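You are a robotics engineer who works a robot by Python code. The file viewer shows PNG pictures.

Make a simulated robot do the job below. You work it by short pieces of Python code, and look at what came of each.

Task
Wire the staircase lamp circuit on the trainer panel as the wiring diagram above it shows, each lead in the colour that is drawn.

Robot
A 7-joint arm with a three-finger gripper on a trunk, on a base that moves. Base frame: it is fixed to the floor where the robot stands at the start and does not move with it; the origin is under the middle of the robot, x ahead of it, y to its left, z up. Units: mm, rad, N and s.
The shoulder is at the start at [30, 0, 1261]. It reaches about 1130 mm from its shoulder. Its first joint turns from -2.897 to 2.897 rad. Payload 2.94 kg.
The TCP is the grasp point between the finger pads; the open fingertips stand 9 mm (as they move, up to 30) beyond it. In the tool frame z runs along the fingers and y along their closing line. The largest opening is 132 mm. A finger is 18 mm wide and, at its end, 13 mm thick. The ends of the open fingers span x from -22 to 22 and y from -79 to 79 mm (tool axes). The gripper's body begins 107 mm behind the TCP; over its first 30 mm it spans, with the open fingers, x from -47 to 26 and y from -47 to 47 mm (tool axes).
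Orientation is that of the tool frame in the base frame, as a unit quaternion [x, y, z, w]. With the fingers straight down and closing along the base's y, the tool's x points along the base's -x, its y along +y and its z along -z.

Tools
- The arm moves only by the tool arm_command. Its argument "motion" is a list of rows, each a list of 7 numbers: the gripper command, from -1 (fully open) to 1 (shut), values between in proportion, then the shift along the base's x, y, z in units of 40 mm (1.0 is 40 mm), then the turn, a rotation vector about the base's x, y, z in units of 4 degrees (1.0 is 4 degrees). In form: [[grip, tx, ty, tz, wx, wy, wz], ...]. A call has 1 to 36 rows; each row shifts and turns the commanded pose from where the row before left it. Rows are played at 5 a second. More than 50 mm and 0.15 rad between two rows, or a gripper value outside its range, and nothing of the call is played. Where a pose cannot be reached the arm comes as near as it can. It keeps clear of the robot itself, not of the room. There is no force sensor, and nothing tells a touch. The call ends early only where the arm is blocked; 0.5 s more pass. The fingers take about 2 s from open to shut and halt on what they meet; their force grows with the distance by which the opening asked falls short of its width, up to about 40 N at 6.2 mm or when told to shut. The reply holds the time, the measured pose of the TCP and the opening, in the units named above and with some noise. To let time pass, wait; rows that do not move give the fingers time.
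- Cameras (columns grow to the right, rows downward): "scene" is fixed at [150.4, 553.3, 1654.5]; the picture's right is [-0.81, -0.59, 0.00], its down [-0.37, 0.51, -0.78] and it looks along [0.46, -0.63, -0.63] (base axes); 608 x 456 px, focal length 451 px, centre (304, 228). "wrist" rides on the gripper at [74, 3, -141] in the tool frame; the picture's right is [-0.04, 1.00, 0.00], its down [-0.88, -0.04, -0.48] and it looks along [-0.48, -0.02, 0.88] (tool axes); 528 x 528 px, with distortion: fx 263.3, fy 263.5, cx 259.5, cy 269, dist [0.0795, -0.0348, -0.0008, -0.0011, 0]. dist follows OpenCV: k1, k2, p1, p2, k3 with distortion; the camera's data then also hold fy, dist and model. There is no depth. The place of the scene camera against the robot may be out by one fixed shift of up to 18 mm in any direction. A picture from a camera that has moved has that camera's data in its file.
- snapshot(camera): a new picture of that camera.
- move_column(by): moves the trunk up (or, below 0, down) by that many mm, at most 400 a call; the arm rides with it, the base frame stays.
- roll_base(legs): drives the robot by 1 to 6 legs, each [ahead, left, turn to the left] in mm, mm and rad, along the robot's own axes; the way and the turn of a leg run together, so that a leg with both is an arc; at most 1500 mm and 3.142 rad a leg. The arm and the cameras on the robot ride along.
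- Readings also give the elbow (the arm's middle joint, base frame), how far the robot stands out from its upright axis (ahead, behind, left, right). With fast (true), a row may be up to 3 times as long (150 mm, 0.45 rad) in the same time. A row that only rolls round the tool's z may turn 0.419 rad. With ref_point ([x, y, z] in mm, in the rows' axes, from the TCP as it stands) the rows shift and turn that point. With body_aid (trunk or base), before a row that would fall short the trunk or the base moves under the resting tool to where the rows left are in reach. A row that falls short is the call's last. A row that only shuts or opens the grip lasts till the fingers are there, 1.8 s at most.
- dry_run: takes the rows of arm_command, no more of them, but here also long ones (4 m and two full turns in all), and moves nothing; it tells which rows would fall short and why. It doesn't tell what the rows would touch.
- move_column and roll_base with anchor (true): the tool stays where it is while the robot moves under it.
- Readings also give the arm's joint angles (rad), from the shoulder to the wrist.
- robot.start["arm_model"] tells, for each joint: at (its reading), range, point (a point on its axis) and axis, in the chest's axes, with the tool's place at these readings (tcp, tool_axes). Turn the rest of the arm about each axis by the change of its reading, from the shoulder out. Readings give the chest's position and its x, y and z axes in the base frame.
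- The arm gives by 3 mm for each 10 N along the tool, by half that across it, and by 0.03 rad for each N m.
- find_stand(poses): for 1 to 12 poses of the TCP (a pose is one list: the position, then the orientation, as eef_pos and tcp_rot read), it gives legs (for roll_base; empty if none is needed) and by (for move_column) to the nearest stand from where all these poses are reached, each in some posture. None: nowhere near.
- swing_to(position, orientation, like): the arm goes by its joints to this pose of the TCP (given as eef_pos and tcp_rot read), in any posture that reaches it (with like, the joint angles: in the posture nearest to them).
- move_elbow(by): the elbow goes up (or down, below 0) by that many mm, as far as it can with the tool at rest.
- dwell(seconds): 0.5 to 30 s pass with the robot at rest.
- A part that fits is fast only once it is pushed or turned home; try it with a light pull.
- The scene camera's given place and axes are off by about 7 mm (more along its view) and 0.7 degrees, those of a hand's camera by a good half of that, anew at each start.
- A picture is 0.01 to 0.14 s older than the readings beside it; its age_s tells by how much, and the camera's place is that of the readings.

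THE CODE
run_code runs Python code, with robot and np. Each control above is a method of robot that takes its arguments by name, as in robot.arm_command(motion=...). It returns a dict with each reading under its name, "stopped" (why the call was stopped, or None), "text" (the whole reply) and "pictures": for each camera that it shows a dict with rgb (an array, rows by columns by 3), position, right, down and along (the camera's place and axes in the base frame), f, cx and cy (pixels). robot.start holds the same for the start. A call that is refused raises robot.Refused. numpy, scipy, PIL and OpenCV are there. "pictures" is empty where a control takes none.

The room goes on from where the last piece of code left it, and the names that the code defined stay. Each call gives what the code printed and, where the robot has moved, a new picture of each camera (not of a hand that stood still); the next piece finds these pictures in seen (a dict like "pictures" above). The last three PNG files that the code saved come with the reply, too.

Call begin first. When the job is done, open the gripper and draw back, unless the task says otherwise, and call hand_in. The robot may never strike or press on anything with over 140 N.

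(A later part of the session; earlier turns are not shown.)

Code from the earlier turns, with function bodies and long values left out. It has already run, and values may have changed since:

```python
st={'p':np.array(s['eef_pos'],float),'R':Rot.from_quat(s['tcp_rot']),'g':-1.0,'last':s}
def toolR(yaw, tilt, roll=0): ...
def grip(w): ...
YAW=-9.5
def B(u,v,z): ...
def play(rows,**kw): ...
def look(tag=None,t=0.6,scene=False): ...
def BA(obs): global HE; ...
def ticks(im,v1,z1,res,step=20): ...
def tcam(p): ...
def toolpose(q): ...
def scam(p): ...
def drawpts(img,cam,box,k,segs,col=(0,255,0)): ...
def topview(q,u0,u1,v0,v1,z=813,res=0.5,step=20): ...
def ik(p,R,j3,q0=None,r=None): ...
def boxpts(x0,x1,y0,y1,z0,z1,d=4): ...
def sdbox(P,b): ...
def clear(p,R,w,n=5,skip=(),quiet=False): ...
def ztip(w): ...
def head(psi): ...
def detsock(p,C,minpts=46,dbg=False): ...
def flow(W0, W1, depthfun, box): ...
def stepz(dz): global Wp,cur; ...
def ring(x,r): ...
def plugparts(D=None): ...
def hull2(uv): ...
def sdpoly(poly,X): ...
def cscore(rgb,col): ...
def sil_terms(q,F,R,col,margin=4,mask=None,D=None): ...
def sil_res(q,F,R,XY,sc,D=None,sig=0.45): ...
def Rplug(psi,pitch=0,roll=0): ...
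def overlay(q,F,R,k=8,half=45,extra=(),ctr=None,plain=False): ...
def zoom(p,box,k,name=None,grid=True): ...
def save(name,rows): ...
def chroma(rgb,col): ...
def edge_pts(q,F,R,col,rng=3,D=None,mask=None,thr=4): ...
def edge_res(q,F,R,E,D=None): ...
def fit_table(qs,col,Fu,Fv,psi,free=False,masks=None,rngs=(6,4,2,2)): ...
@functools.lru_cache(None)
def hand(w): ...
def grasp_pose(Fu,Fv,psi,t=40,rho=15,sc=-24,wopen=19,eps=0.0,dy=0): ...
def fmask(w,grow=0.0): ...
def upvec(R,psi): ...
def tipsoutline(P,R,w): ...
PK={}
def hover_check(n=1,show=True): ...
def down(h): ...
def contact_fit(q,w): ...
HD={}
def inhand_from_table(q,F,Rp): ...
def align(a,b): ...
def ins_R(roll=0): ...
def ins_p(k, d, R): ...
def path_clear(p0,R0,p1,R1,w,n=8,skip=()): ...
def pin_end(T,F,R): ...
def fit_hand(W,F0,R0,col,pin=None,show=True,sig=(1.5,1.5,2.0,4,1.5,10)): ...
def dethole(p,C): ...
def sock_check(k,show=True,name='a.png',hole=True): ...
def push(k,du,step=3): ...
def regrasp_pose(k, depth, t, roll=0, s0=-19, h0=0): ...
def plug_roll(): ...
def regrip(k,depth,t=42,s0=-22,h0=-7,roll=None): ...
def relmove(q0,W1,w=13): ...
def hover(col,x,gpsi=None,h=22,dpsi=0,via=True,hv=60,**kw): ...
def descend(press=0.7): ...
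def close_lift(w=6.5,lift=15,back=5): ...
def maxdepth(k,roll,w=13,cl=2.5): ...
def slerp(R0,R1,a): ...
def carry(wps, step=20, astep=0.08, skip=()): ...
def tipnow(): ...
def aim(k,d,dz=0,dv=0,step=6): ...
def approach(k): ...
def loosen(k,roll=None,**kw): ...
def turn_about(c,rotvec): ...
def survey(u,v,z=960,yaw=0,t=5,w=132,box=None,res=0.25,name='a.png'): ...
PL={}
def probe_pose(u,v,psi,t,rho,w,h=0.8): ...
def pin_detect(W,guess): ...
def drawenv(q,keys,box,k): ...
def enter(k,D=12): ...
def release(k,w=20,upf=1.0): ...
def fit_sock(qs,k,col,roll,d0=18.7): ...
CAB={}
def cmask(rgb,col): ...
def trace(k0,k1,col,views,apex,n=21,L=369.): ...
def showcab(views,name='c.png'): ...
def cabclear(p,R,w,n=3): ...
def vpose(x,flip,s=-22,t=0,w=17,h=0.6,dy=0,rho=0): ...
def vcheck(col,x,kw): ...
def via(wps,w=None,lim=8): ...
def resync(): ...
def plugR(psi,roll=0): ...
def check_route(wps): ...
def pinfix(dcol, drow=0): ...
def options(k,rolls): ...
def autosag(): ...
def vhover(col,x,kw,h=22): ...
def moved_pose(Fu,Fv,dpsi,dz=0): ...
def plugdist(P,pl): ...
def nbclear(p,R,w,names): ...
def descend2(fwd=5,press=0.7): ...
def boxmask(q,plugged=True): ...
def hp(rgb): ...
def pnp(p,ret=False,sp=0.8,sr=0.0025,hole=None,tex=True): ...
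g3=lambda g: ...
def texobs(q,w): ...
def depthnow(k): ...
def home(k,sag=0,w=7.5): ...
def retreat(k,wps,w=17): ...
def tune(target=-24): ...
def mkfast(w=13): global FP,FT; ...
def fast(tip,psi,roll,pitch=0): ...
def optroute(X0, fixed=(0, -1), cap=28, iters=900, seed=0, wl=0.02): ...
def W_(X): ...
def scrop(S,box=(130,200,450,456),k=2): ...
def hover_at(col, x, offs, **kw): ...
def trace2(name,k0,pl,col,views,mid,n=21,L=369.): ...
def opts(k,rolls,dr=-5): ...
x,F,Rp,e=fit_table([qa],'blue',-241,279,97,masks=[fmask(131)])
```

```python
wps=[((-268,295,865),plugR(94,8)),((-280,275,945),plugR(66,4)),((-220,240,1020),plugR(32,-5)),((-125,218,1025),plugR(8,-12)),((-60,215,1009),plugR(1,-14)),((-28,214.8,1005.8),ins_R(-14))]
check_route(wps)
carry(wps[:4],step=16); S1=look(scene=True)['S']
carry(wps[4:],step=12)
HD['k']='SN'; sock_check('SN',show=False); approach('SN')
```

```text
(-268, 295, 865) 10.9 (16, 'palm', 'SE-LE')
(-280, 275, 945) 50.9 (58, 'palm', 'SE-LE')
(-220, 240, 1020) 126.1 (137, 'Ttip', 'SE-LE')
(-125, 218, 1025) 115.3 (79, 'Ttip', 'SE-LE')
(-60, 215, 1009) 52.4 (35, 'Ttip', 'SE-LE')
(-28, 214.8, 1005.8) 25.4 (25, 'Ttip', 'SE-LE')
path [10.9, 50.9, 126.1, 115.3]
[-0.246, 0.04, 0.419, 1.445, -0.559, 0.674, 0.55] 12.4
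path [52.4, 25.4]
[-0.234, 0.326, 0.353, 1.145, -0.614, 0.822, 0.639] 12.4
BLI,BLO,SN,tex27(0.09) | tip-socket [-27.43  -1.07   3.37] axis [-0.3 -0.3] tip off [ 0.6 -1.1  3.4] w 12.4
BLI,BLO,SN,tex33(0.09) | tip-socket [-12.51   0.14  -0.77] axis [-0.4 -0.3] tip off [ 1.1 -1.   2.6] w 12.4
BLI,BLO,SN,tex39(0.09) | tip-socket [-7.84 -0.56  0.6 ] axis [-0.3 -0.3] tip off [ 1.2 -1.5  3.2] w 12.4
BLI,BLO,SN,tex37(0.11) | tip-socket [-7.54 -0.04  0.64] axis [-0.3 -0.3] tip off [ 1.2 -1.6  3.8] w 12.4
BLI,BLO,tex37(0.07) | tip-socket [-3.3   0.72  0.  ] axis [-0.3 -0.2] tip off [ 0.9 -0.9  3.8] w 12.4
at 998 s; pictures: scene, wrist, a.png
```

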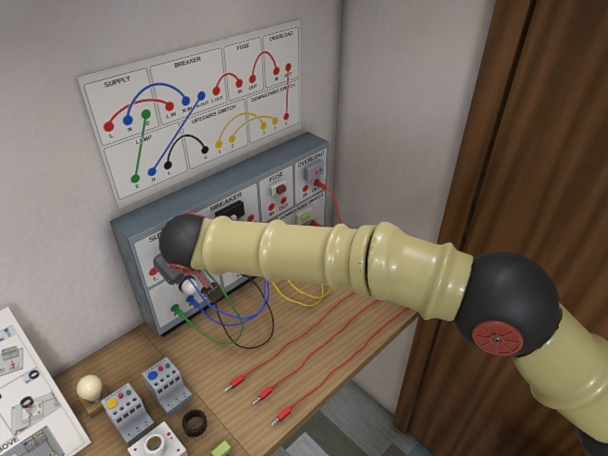

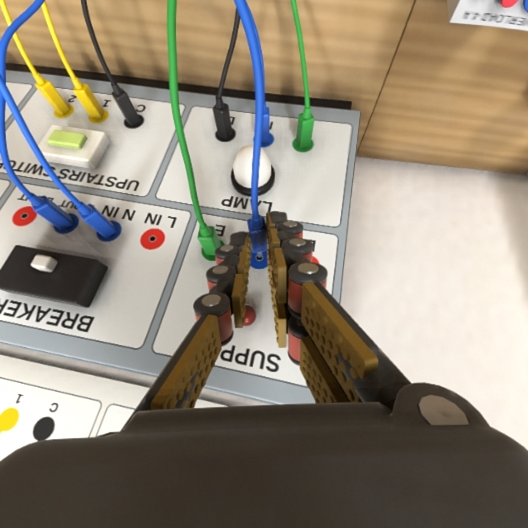

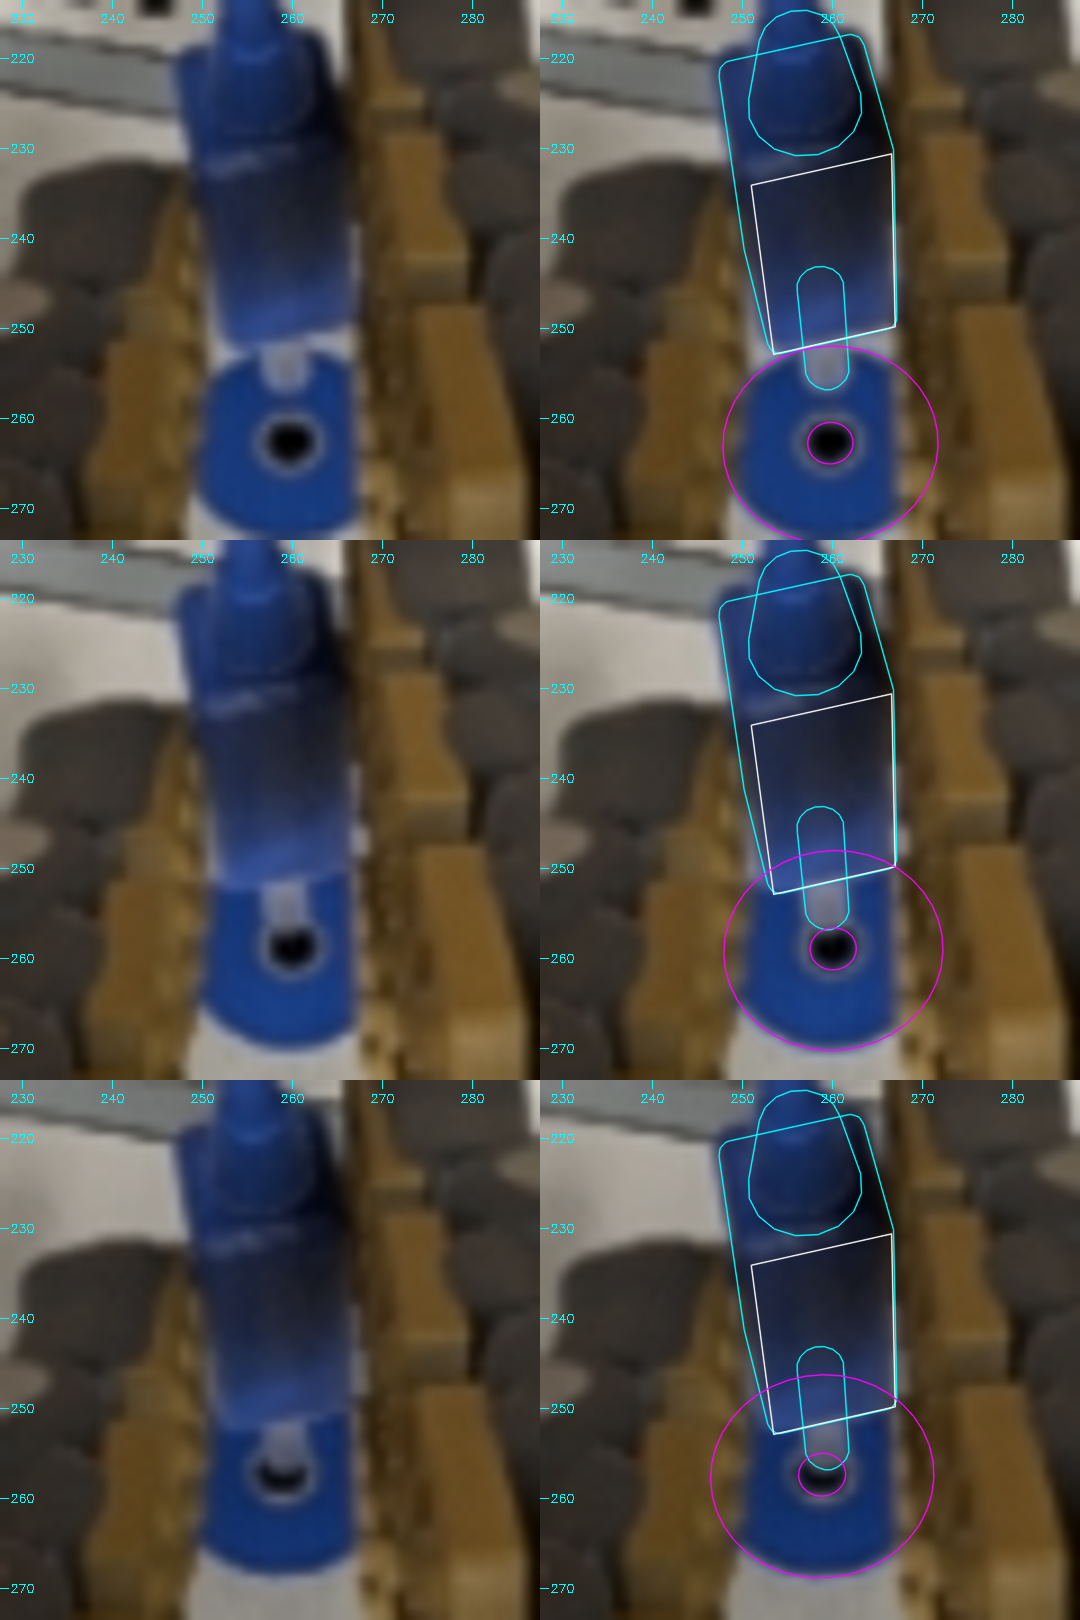

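```python
pinfix(0,0.2); ok=enter('SN',12); print(ok,HD['e'],plug_roll())
if HD['e'][0]>10.3: loosen('SN',roll=-19)
```

```text
BLI,BLO,tex40(0.11) | tip-socket [ 1.12 -0.45 -0.53] axis [-0.3 -0.3] tip off [ 1.  -1.3  3.3] w 12.4
BLI,BLO,tex38(0.09) | tip-socket [ 4.42 -0.1  -0.37] axis [-0.3 -0.2] tip off [ 0.8 -0.9  3.5] w 12.4
BLI,BLO,tex41(0.07) | tip-socket [ 6.66  0.01 -0.33] axis [-0.3 -0.4] tip off [-0.5 -0.8  3.5] w 12.4
BLI,tex41(0.06) | tip-socket [10.38 -0.01 -0.37] axis [-0.3 -0.4] tip off [-0.2 -0.9  3.5] w 12.4
BLI,tex41(0.07) | tip-socket [11.91  0.04 -0.35] axis [-0.3 -0.4] tip off [-0.3 -0.8  3.5] w 12.4
True [11.912  0.044 -0.347] -25.060569862860174
BLI,tex40(0.06) | tip-socket [11.71 -0.05 -0.46] axis [-0.2 -0.3] tip off [ 0.7 -0.9  3.4] w 18.3
roll -19 clear: [(5.7, 'Btip', 'panel'), (11.3, 'Ttip', 'SE'), (14.5, 'T', 'SE'), (15.3, 'Ttip', 'panel')]
BLI,BLO,tex33(0.09) | tip-socket [12.36 -0.5   0.83] axis [0.  0.4] tip off [ 1.2 -1.5  4.2] w 18.3
at 1008 s; pictures: scene, wrist, b.png, a.png
```

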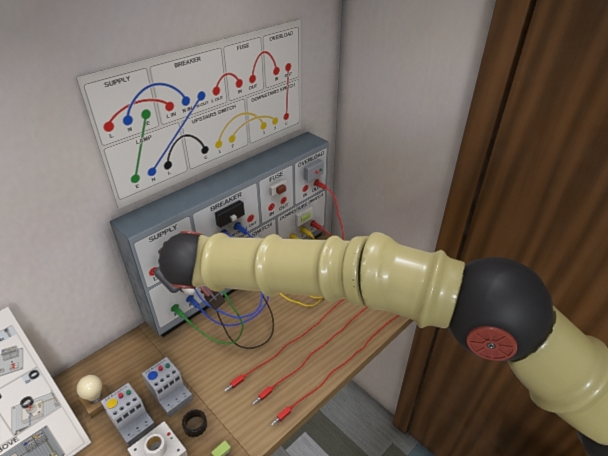

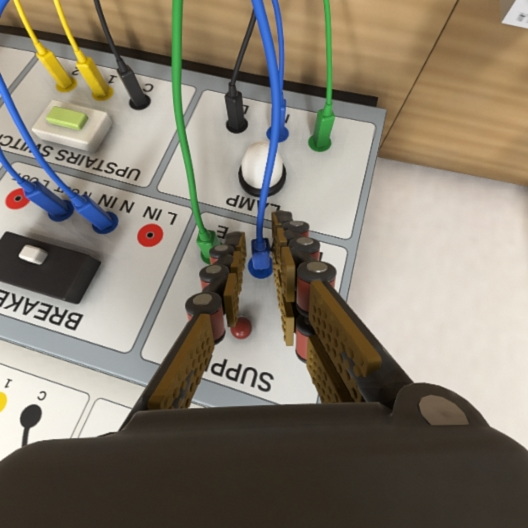

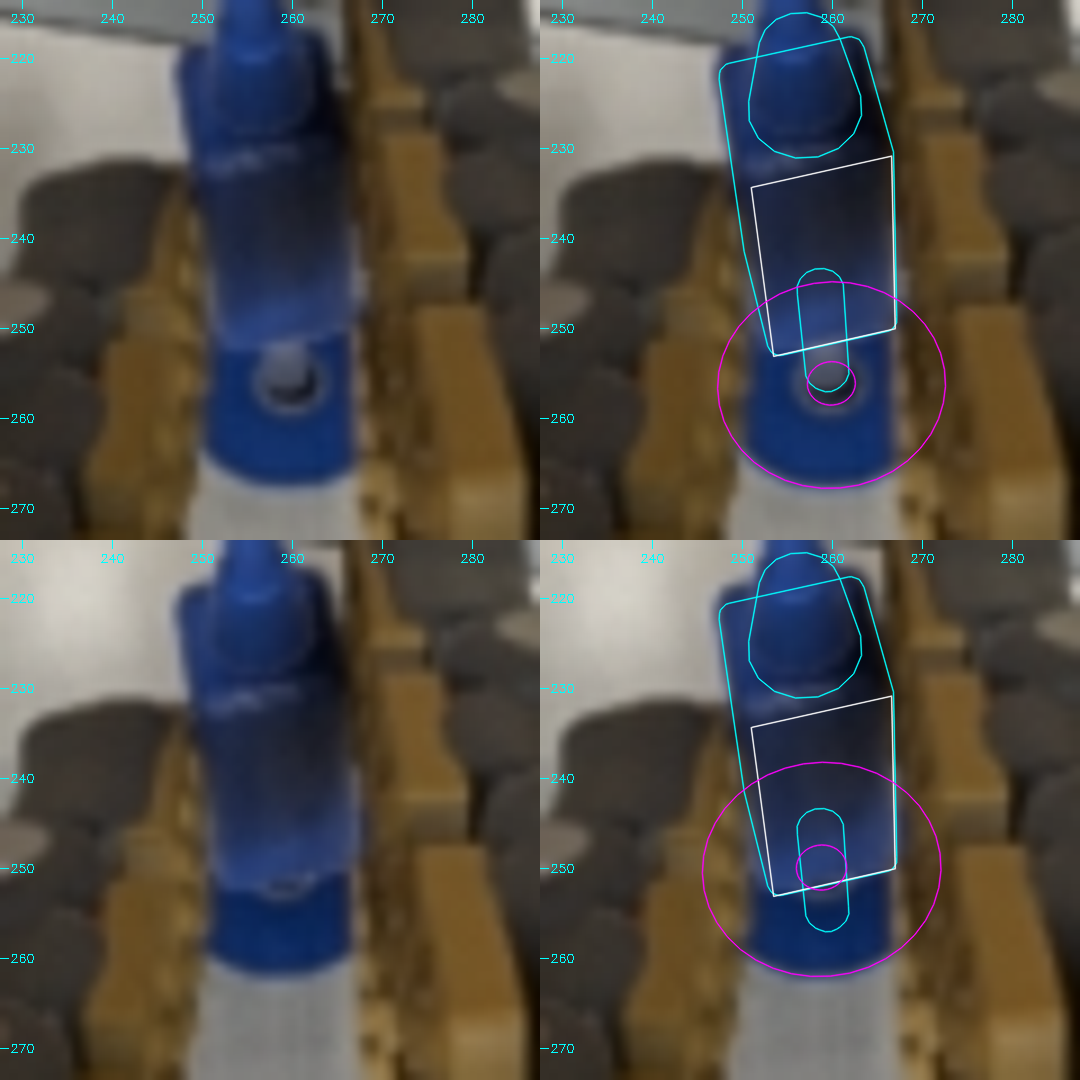

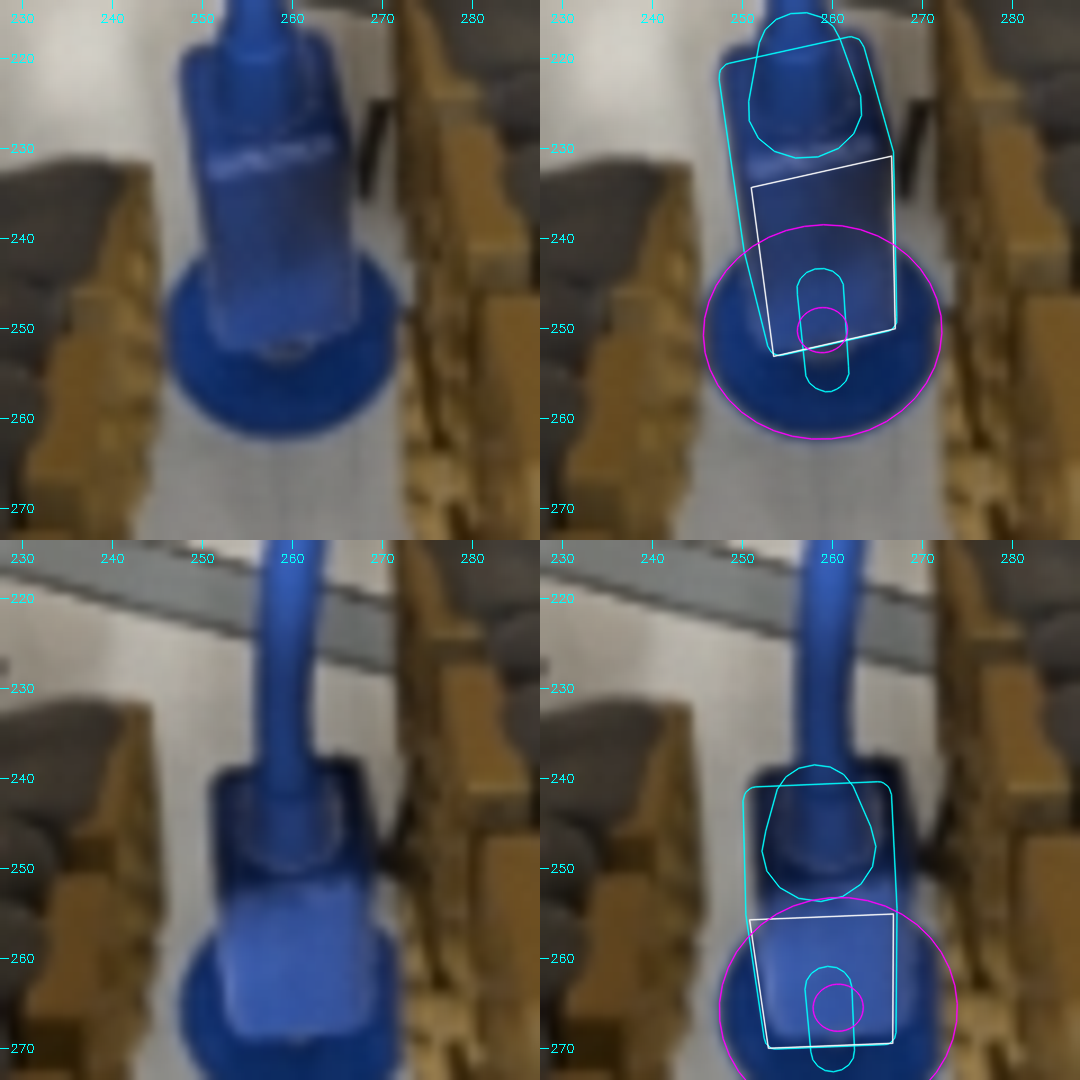

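```python
print(home('SN',sag=1.0))
rows=retreat('SN',[(-14,4,10),(-45,10,32),(-100,5,40)],w=19)
```

```text
BLI,BLO,tex31(0.08) | tip-socket [12.19 -0.1  -0.85] axis [-0.4 -0.8] tip off [ 1.1 -1.5  3.5] w 12.0
BLI,tex35(0.06) | tip-socket [19.22 -0.15 -0.93] axis [-0.7 -1.4] tip off [-5.9 -1.5  3.4] w 12.0
push log (asked, moved) [(3.0, 0.8), (6.0, 2.6), (8.0, 5.8), (10.0, 7.0), (12.0, 7.0), (14.0, 7.1)] depth 12.2 -> 19.3 pull moved 0.02 after -0.03 ['BLI', 'BLO', 'tex32(0.08)']
True
(-14, 4, 10) 7.7 (16, 'Ttip', 'SE-LE')
(-45, 10, 32) 13.4 (26, 'Ttip', 'SE-LE')
(-100, 5, 40) 45.1 (50, 'Ttip', 'SE-LE')
at 1022 s; pictures: scene, wrist, b.png
```

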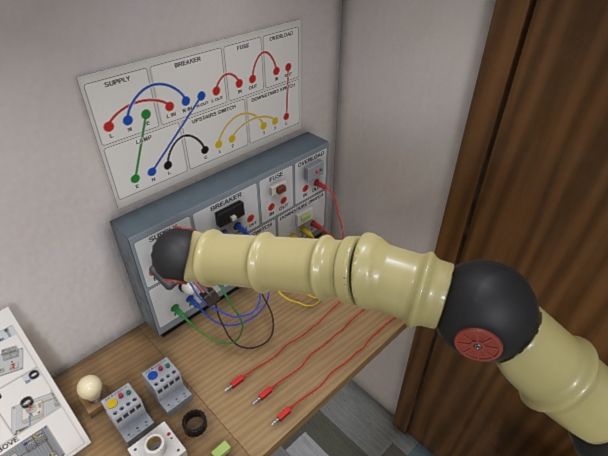

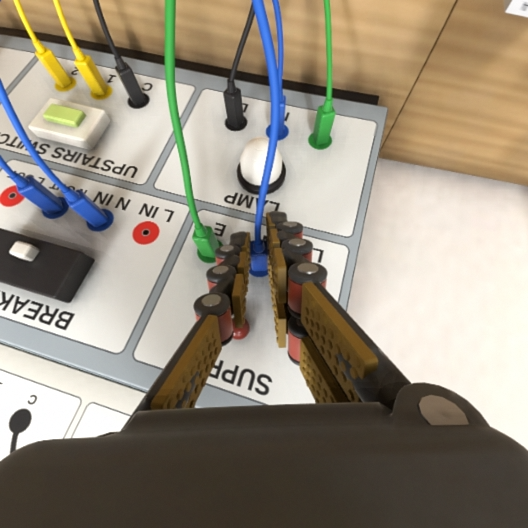

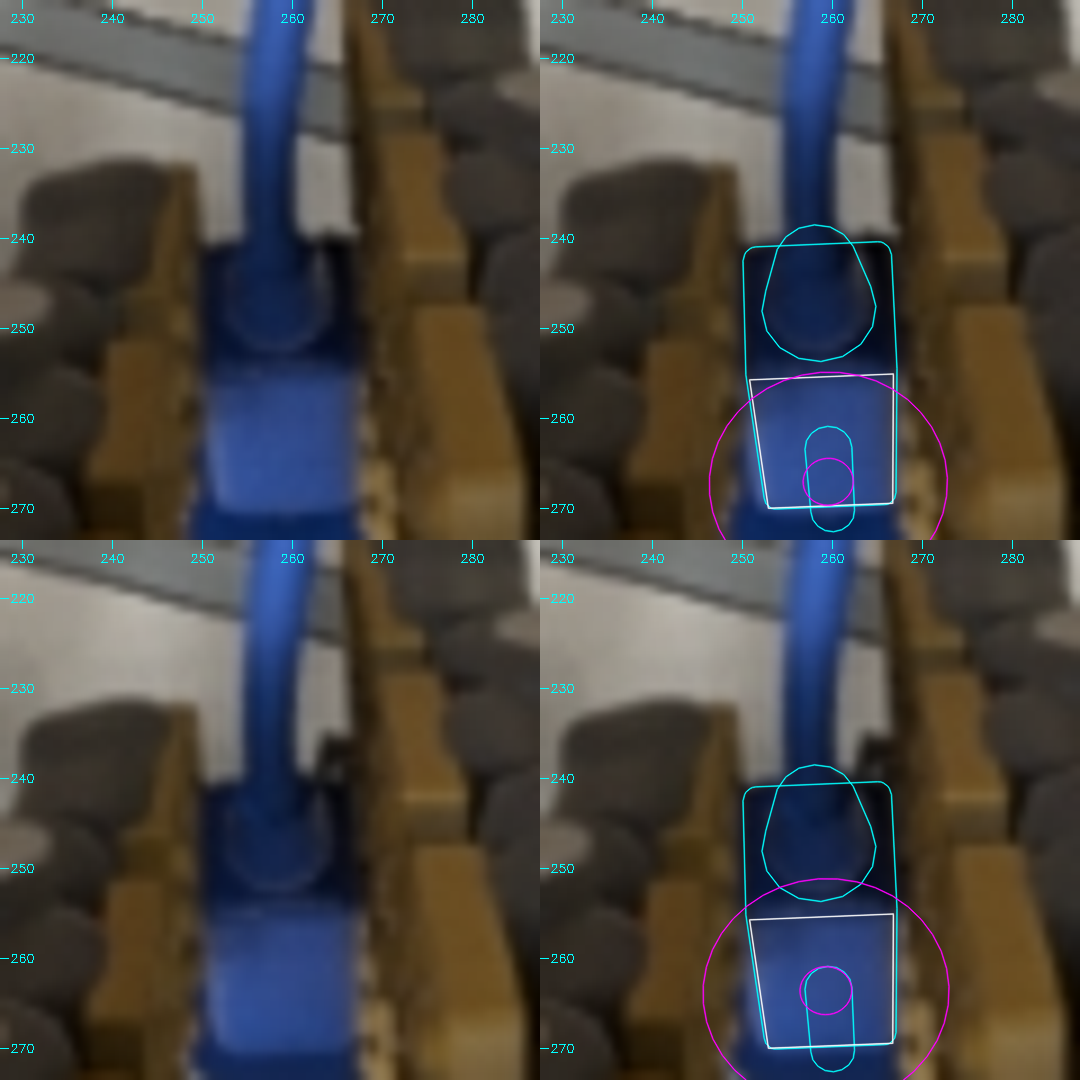

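```python
grip(19); play(rows)
via([((-245,200,1045),toolR(YAW,28,-5))],19)
qa=survey(-285,170,1010,yaw=0,t=25,w=132); Sa=scam(qa['S'])
qb=survey(-270,-110,1000,yaw=0,t=18,w=132); Sb=scam(qb['S'])
trace('SN','BNI','blue',[qa,qb,Sb],(-160,145,905)); trace('SE','LE','green',[qa,qb,Sb],(-158,161,888))
showcab([qa,qb,Sb])
for n,c,q in (('r6L','red',qa),('r8L','red',qa),('r10L','red',qa),('r6R','red',qb),('r8R','red',qb),('r10R','red',qb)):
    xx,F_,Rp_,e=fit_table([q],c,*PL[n],masks=[fmask(131)]); print(n,np.round(PL[n],1),xx.round(1),e)
    if e[1]<0.55: PL[n]=tuple(xx)
for n in ('r6L','r8L'):
  for dpsi in (0,-15,-30,-45):
    xx=(PL[n][0],PL[n][1],PL[n][2]+dpsi); pg,Rg,dep=grasp_pose(*xx,t=38,rho=8,wopen=18); print(n,dpsi,cabclear(pg,Rg,18,3))
```

```text
via [73.2]
['SL', 'BLI', 'BLO', 'FI']
[]
SN BNI [[-38, 215, 1006], [-73, 216, 992], [-105, 214, 972], [-133, 200, 952], [-157, 176, 935], [-170, 142, 930], [-160, 108, 941], [-138, 86, 961], [-108, 77, 981], [-74, 77, 997], [-38, 80, 1006]]
SE LE [[-38, 175, 1006], [-73, 173, 997], [-105, 170, 982], [-130, 168, 956], [-148, 163, 925], [-157, 161, 890], [-154, 173, 856], [-133, 196, 843], [-105, 214, 855], [-72, 224, 865], [-38, 232, 876]]
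r6L [-208.   238.3   89.5] [-206.7  238.5   88.3] (43, 0.07)
r8L [-270.4  213.9   90.2] [-269.5  214.1   90. ] (52, 0.11)
r10L [-329.8  216.5   89.1] [-329.3  216.5   89.2] (62, 0.18)
r6R [-216.2 -211.4  -91.4] [-216.  -211.6  -91.8] (45, 0.07)
r8R [-270.7 -236.3  -89.5] [-270.5 -236.5  -90. ] (52, 0.13)
r10R [-338.  -233.8  -91.1] [-337.6 -234.2  -90.9] (66, 0.12)
r6L 0 [(2, 'palm', 'SN-BNI'), (3, 'T', 'SE-LE'), (4, 'palm', 'SE-LE')]
r6L -15 [(2, 'palm', 'SN-BNI'), (14, 'T', 'SN-BNI'), (24, 'box', 'SN-BNI')]
r6L -30 [(24, 'palm', 'SN-BNI'), (39, 'T', 'SN-BNI'), (45, 'T', 'LL-UC')]
r6L -45 [(50, 'palm', 'SN-BNI'), (55, 'T', 'LL-UC'), (57, 'T', 'SE-LE')]
r8L 0 [(36, 'palm', 'SN-BNI'), (45, 'T', 'SN-BNI'), (58, 'palm', 'SE-LE')]
r8L -15 [(60, 'palm', 'SN-BNI'), (73, 'T', 'SN-BNI'), (77, 'T', 'LL-UC')]
r8L -30 [(86, 'T', 'LL-UC'), (86, 'palm', 'SN-BNI'), (92, 'Ttip', 'LL-UC')]
r8L -45 [(95, 'T', 'LL-UC'), (96, 'Ttip', 'LL-UC'), (112, 'T', 'SE-LE')]
at 1034 s; pictures: scene, wrist, c.png
```

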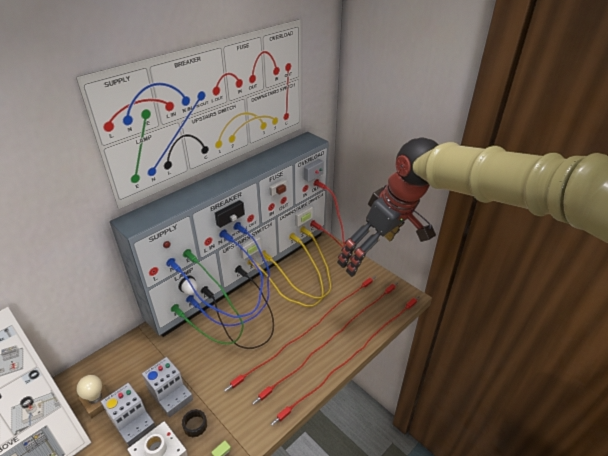

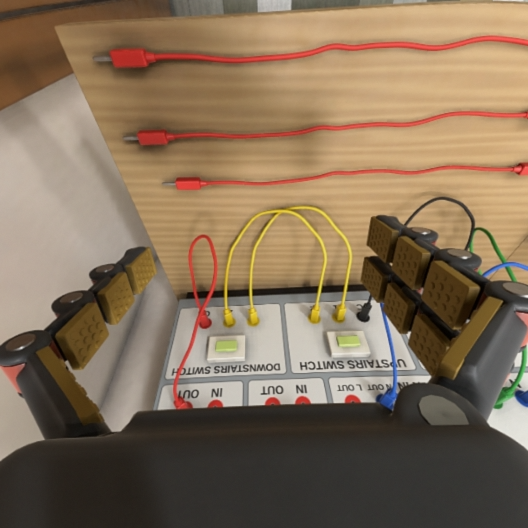

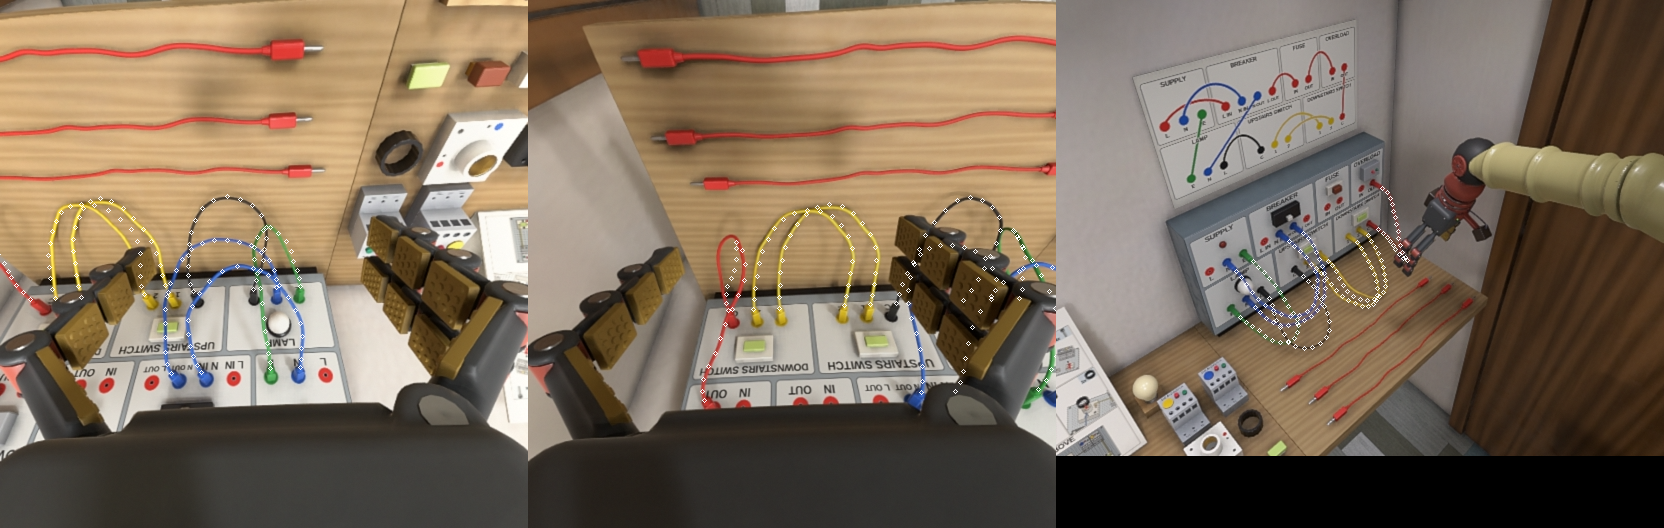

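```python
x=PL['r6R']; grip(19)
hover_at('red',x,[(80,25,-25),(16,0,0)],t=38,rho=10,sc=-24,wopen=19)
descend()
```

```text
(80, 25, -25) 78.8 (55, 'Atip', 'DC-OO')
(16, 0, 0) 15.8 (22, 'B', 'DC-OO')
[0.213, 0.197, 0.684, 1.319, -0.846, 0.955, 2.135]
sockets [] fit [-213.995 -213.991  -91.745] (61, 0.16) to go (fwd,left,up) [ -0.045  -2.661 -18.513] rot [-0.217  0.227  0.225] off [ 4.176 -2.486  2.937] depth 5.4
sockets [] fit [-213.902 -214.396  -91.391] (56, 0.16) to go (fwd,left,up) [ 0.605 -0.212 -8.355] rot [-0.253  0.039  0.612] off [ 4.225 -2.322  3.323] depth 5.4
sockets [] fit [-215.024 -215.787  -91.721] (57, 0.24) to go (fwd,left,up) [ 2.465  0.16  -1.267] rot [-0.219  0.132  0.296] off [ 2.894 -1.511  5.057] depth 5.4
low was 1.2 fit [-215.116 -213.388  -91.477] (60, 0.25) sc -24.2 thumb corner above axis 0.8
w 19.0
at 1043 s; pictures: scene, wrist, a.png
```

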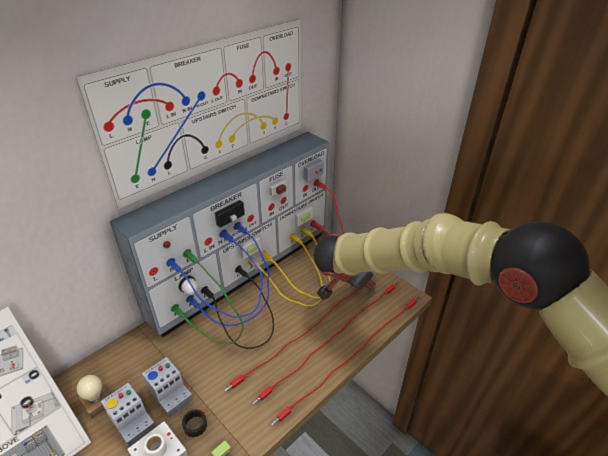

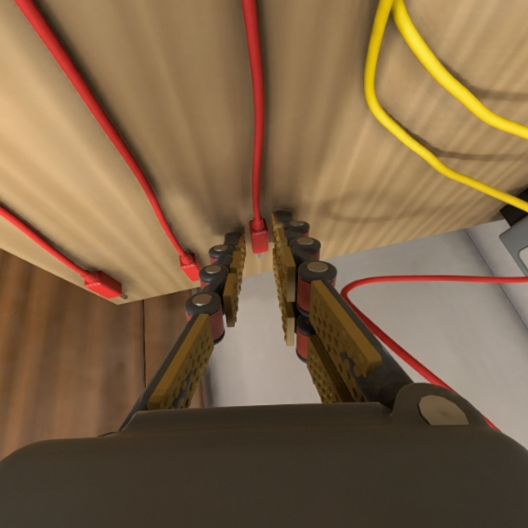

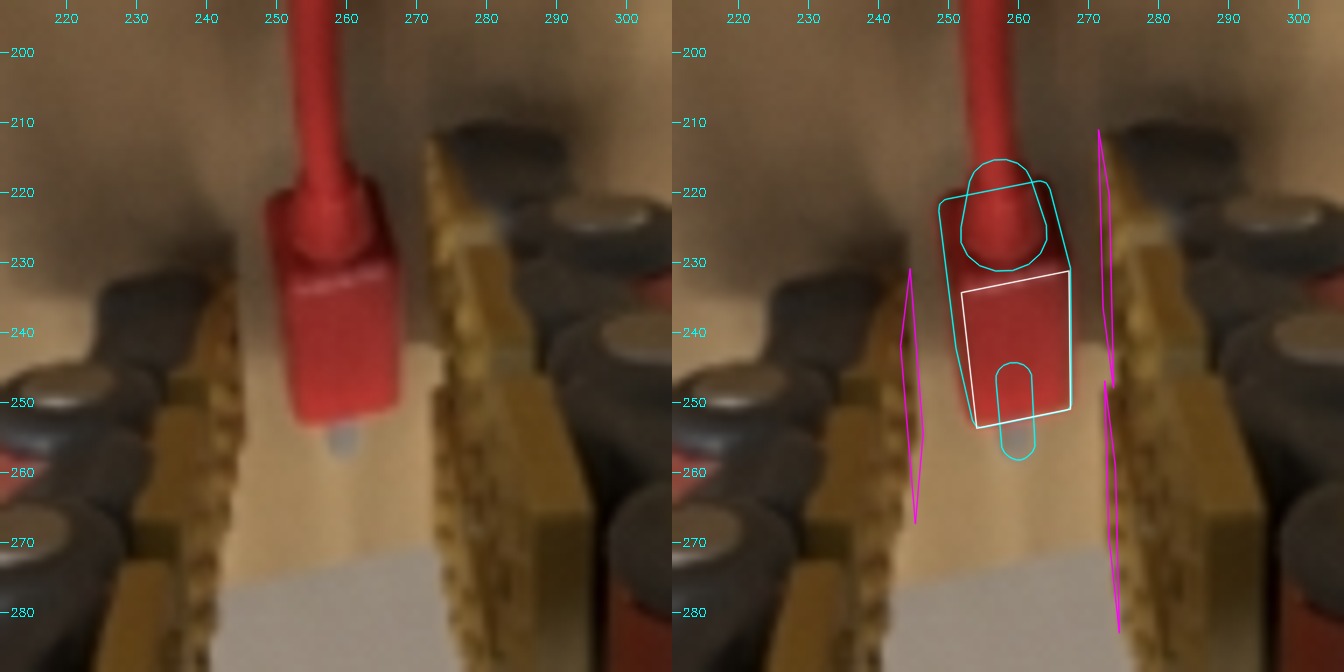

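```python
close_lift(lift=15,back=6)
opts('BLI',(-30,-20,-10,0),dr=-5)
print(B(-405,-85,945), st['last']['stands out'])
```

```text
w 12.7 12.2
pin seen at [258.584 256.298] 0.23
in hand: change [-0.178 -0.439 -0.059  0.305  3.224  0.721] 57 0.42 tip [-23.197  -0.593  54.616] end px [258.602 256.345] tilt 41.1 yaw -0.3
-30 16.7 clear: [(6.9, 'Btip', 'panel'), (9.0, 'B', 'SE'), (11.3, 'A', 'SE')]
   regrip clear: [(5.7, 'Btip', 'panel'), (10.4, 'Ttip', 'BNI'), (10.4, 'B', 'SE')]
   open clear: [(7.1, 'Ttip', 'BNI'), (7.2, 'B', 'SE'), (12.4, 'Btip', 'panel')]
    [(14, 'Ttip', 'SN-BNI')]
-20 16.7 clear: [(6.9, 'Btip', 'panel'), (12.5, 'Ttip', 'BNI'), (13.4, 'Ttip', 'brk')]
   regrip clear: [(5.7, 'Btip', 'panel'), (10.7, 'Ttip', 'BNI'), (15.3, 'B', 'SE')]
   open clear: [(7.2, 'Ttip', 'BNI'), (11.7, 'B', 'SE'), (12.4, 'Btip', 'panel')]
    [(15, 'Ttip', 'SN-BNI')]
-10 16.7 clear: [(6.9, 'Btip', 'panel'), (11.6, 'Ttip', 'BNI'), (12.8, 'Ttip', 'brk')]
   regrip clear: [(5.7, 'Btip', 'panel'), (11.8, 'Ttip', 'BNI'), (13.4, 'T', 'BNI')]
   open clear: [(8.2, 'Ttip', 'BNI'), (12.4, 'Btip', 'panel'), (14.2, 'T', 'BNI')]
    [(17, 'Ttip', 'SN-BNI')]
0 16.7 clear: [(6.9, 'Btip', 'panel'), (11.4, 'Ttip', 'BNI'), (13.7, 'Ttip', 'brk')]
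   regrip clear: [(5.7, 'Btip', 'panel'), (10.8, 'T', 'BNI'), (13.8, 'Ttip', 'BNI')]
   open clear: [(10.3, 'Ttip', 'BNI'), (10.6, 'T', 'BNI'), (12.4, 'Btip', 'panel')]
    [(17, 'T', 'SN-BNI')]
[344.632 -79.973 945.   ] [678.0, 300.0, 273.0, 333.0]
at 1046 s; pictures: scene, wrist, b.png
```

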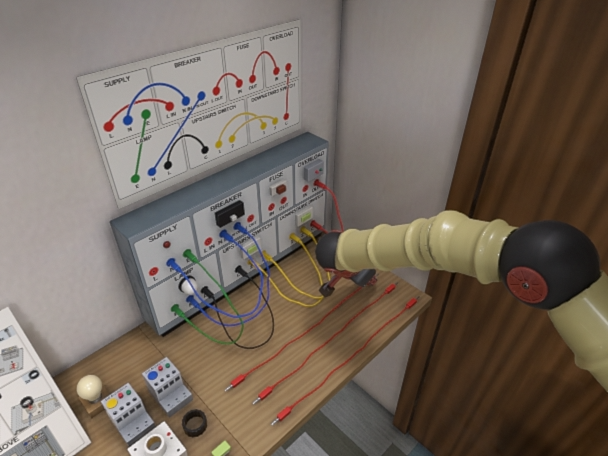

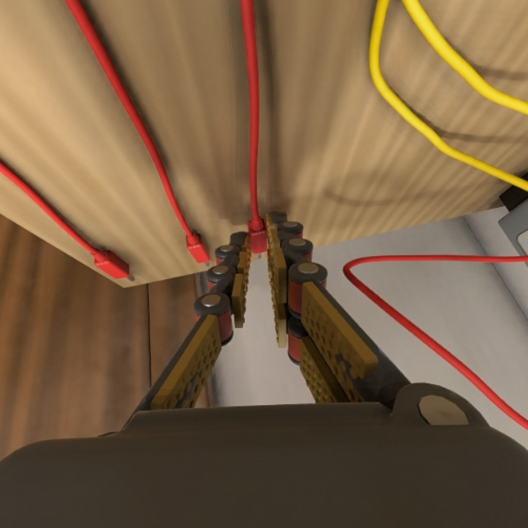

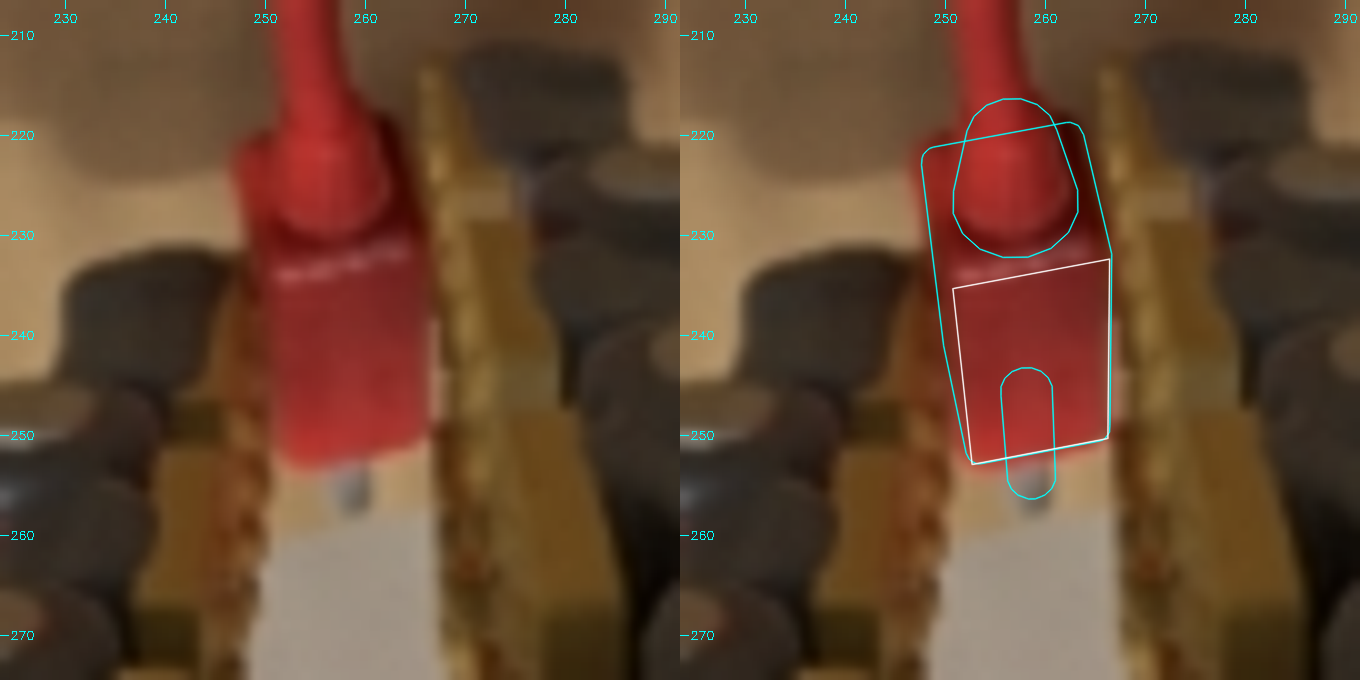

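```python
TP=(1.0,1.5,1.0,0.6,0.7,10)
fit_hand(PK['Wb'],PK['F0'],PK['R0'],'red',pin=(258.4,257.9),sig=TP)
wps=[((-255,-222,845),plugR(-92,10)),((-330,-200,865),plugR(-95,10)),((-385,-155,885),plugR(-95,10)),((-405,-80,950),plugR(-82,5)),((-368,12,1015),plugR(-56,0))]
for tip,R in wps: print(round(np.linalg.norm(B(*tip)-R.apply(HD['ax'])*56-B(-208,200,807))),end=' ')
carry(wps[:4],step=14); S1=look(scene=True)['S']
carry(wps[4:],step=14); S2=look(scene=True)['S']
save('c.png',[[scrop(S1),scrop(S2)]])
```

```text
in hand: change [ 0.028 -0.532  0.163 -0.321  0.311 -0.428] 55 0.39 tip [-24.136  -0.751  53.424] end px [258.47  257.918] tilt 38.1 yaw -0.4
371 368 354 336 316 path [11.2, 38.2, 58.2, 78.2]
[-0.112, -0.342, 0.654, 1.759, -0.728, 1.192, 2.063] 12.2
path [142.5]
[-0.276, -0.367, 0.564, 1.733, -0.709, 1.187, 1.679] 12.2
at 1055 s; pictures: scene, wrist, b.png, c.png
```

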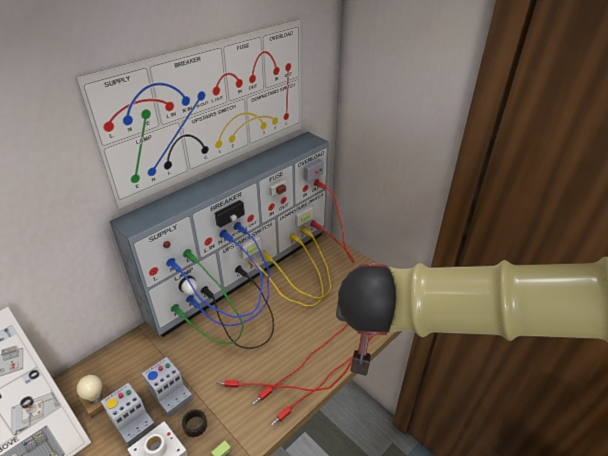

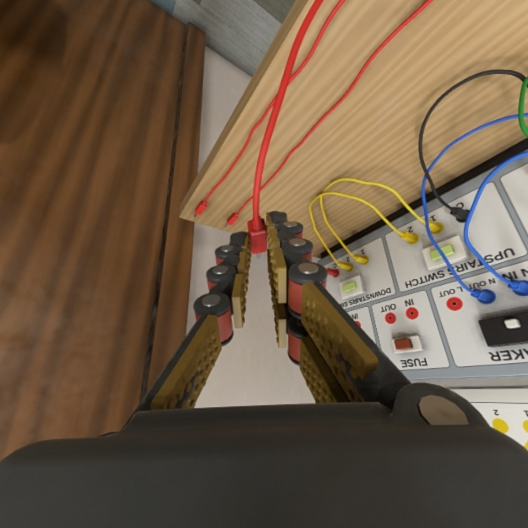

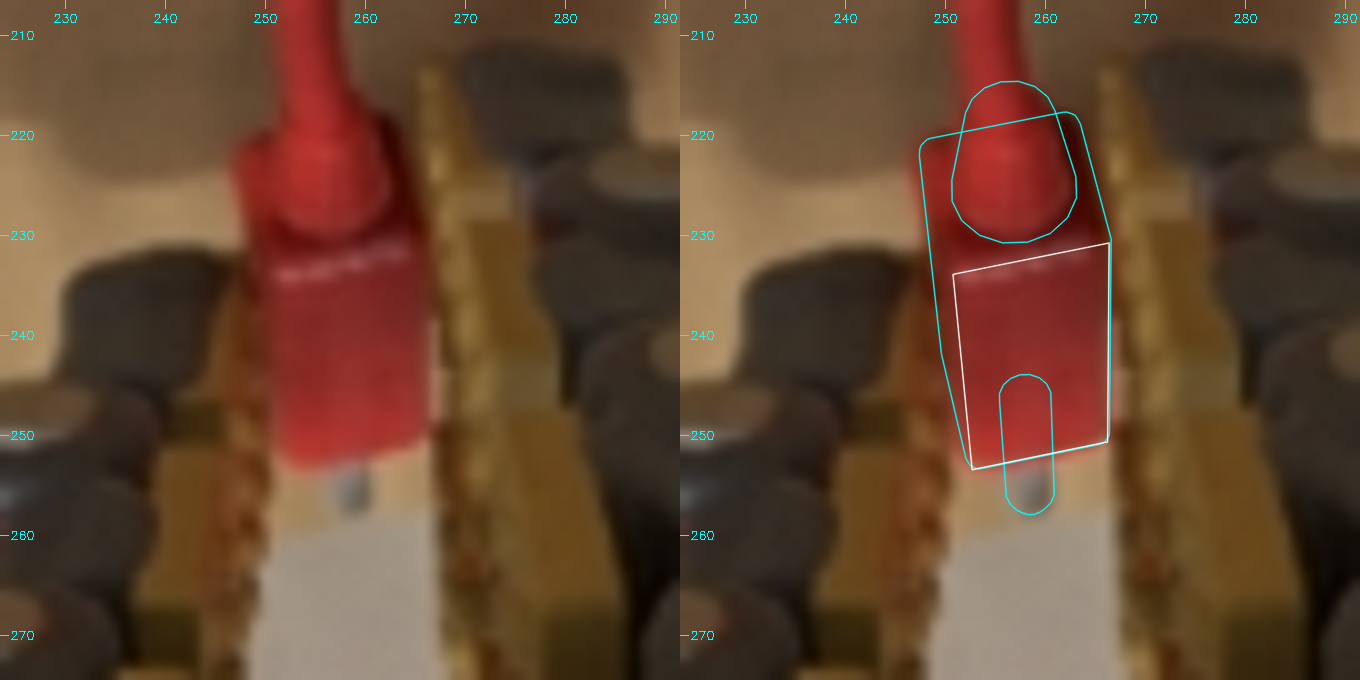

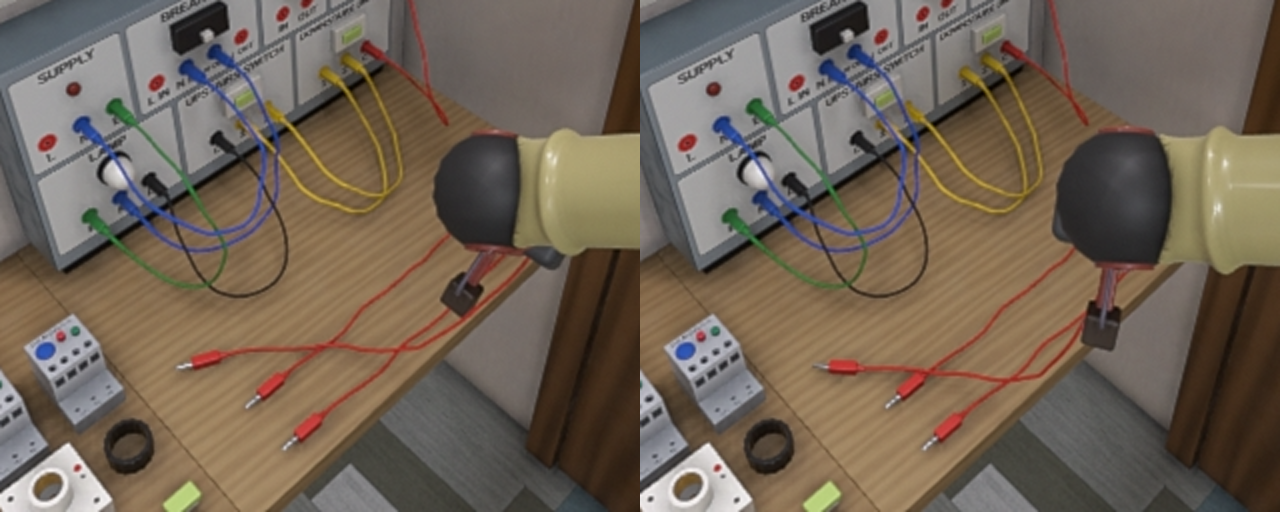

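```python
wps=[((-280,85,1040),plugR(-32,-5)),((-165,118,1038),plugR(-10,-10)),((-70,120,1013),plugR(-1,-12)),((-28,119.8,1005.8),ins_R(-12))]
check_route(wps)
carry(wps[:2],step=16); S1=look(scene=True)['S']
carry(wps[2:],step=12)
HD['k']='BLI'; sock_check('BLI',show=False); approach('BLI')
```

```text
(-280, 85, 1040) 206.9 (170, 'Btip', 'SN-BNI')
(-165, 118, 1038) 146.9 (106, 'Atip', 'SN-BNI')
(-70, 120, 1013) 55.6 (40, 'Atip', 'SE-LE')
(-28, 119.8, 1005.8) 25.0 (26, 'Ttip', 'SN-BNI')
path [206.9, 146.9]
[-0.187, -0.075, 0.463, 1.477, -0.607, 0.831, 0.773] 12.2
path [55.6, 25.0]
[-0.079, 0.234, 0.393, 1.218, -0.478, 0.721, 0.436] 12.2
SL,BLO,FI,FO,BLI,tex42(0.07) | tip-socket [-25.83  -0.3    4.  ] axis [-0.1  0.1] tip off [ 2.2 -0.3  4. ] w 12.2
SL,BLO,FI,FO,BLI,tex52(0.08) | tip-socket [-13.5   -0.1   -0.26] axis [-0.1 -0. ] tip off [ 1.7 -0.4  3.7] w 12.2
SL,BLO,FI,BLI,tex52(0.06) | tip-socket [-8.08 -0.09 -0.09] axis [-0.1 -0. ] tip off [ 1.6 -0.5  3.7] w 12.2
SL,BLO,FI,tex51(0.06) | tip-socket [-2.86 -0.24  0.03] axis [-0.1  0. ] tip off [ 1.7 -0.8  3.7] w 12.2
at 1068 s; pictures: scene, wrist, a.png
```

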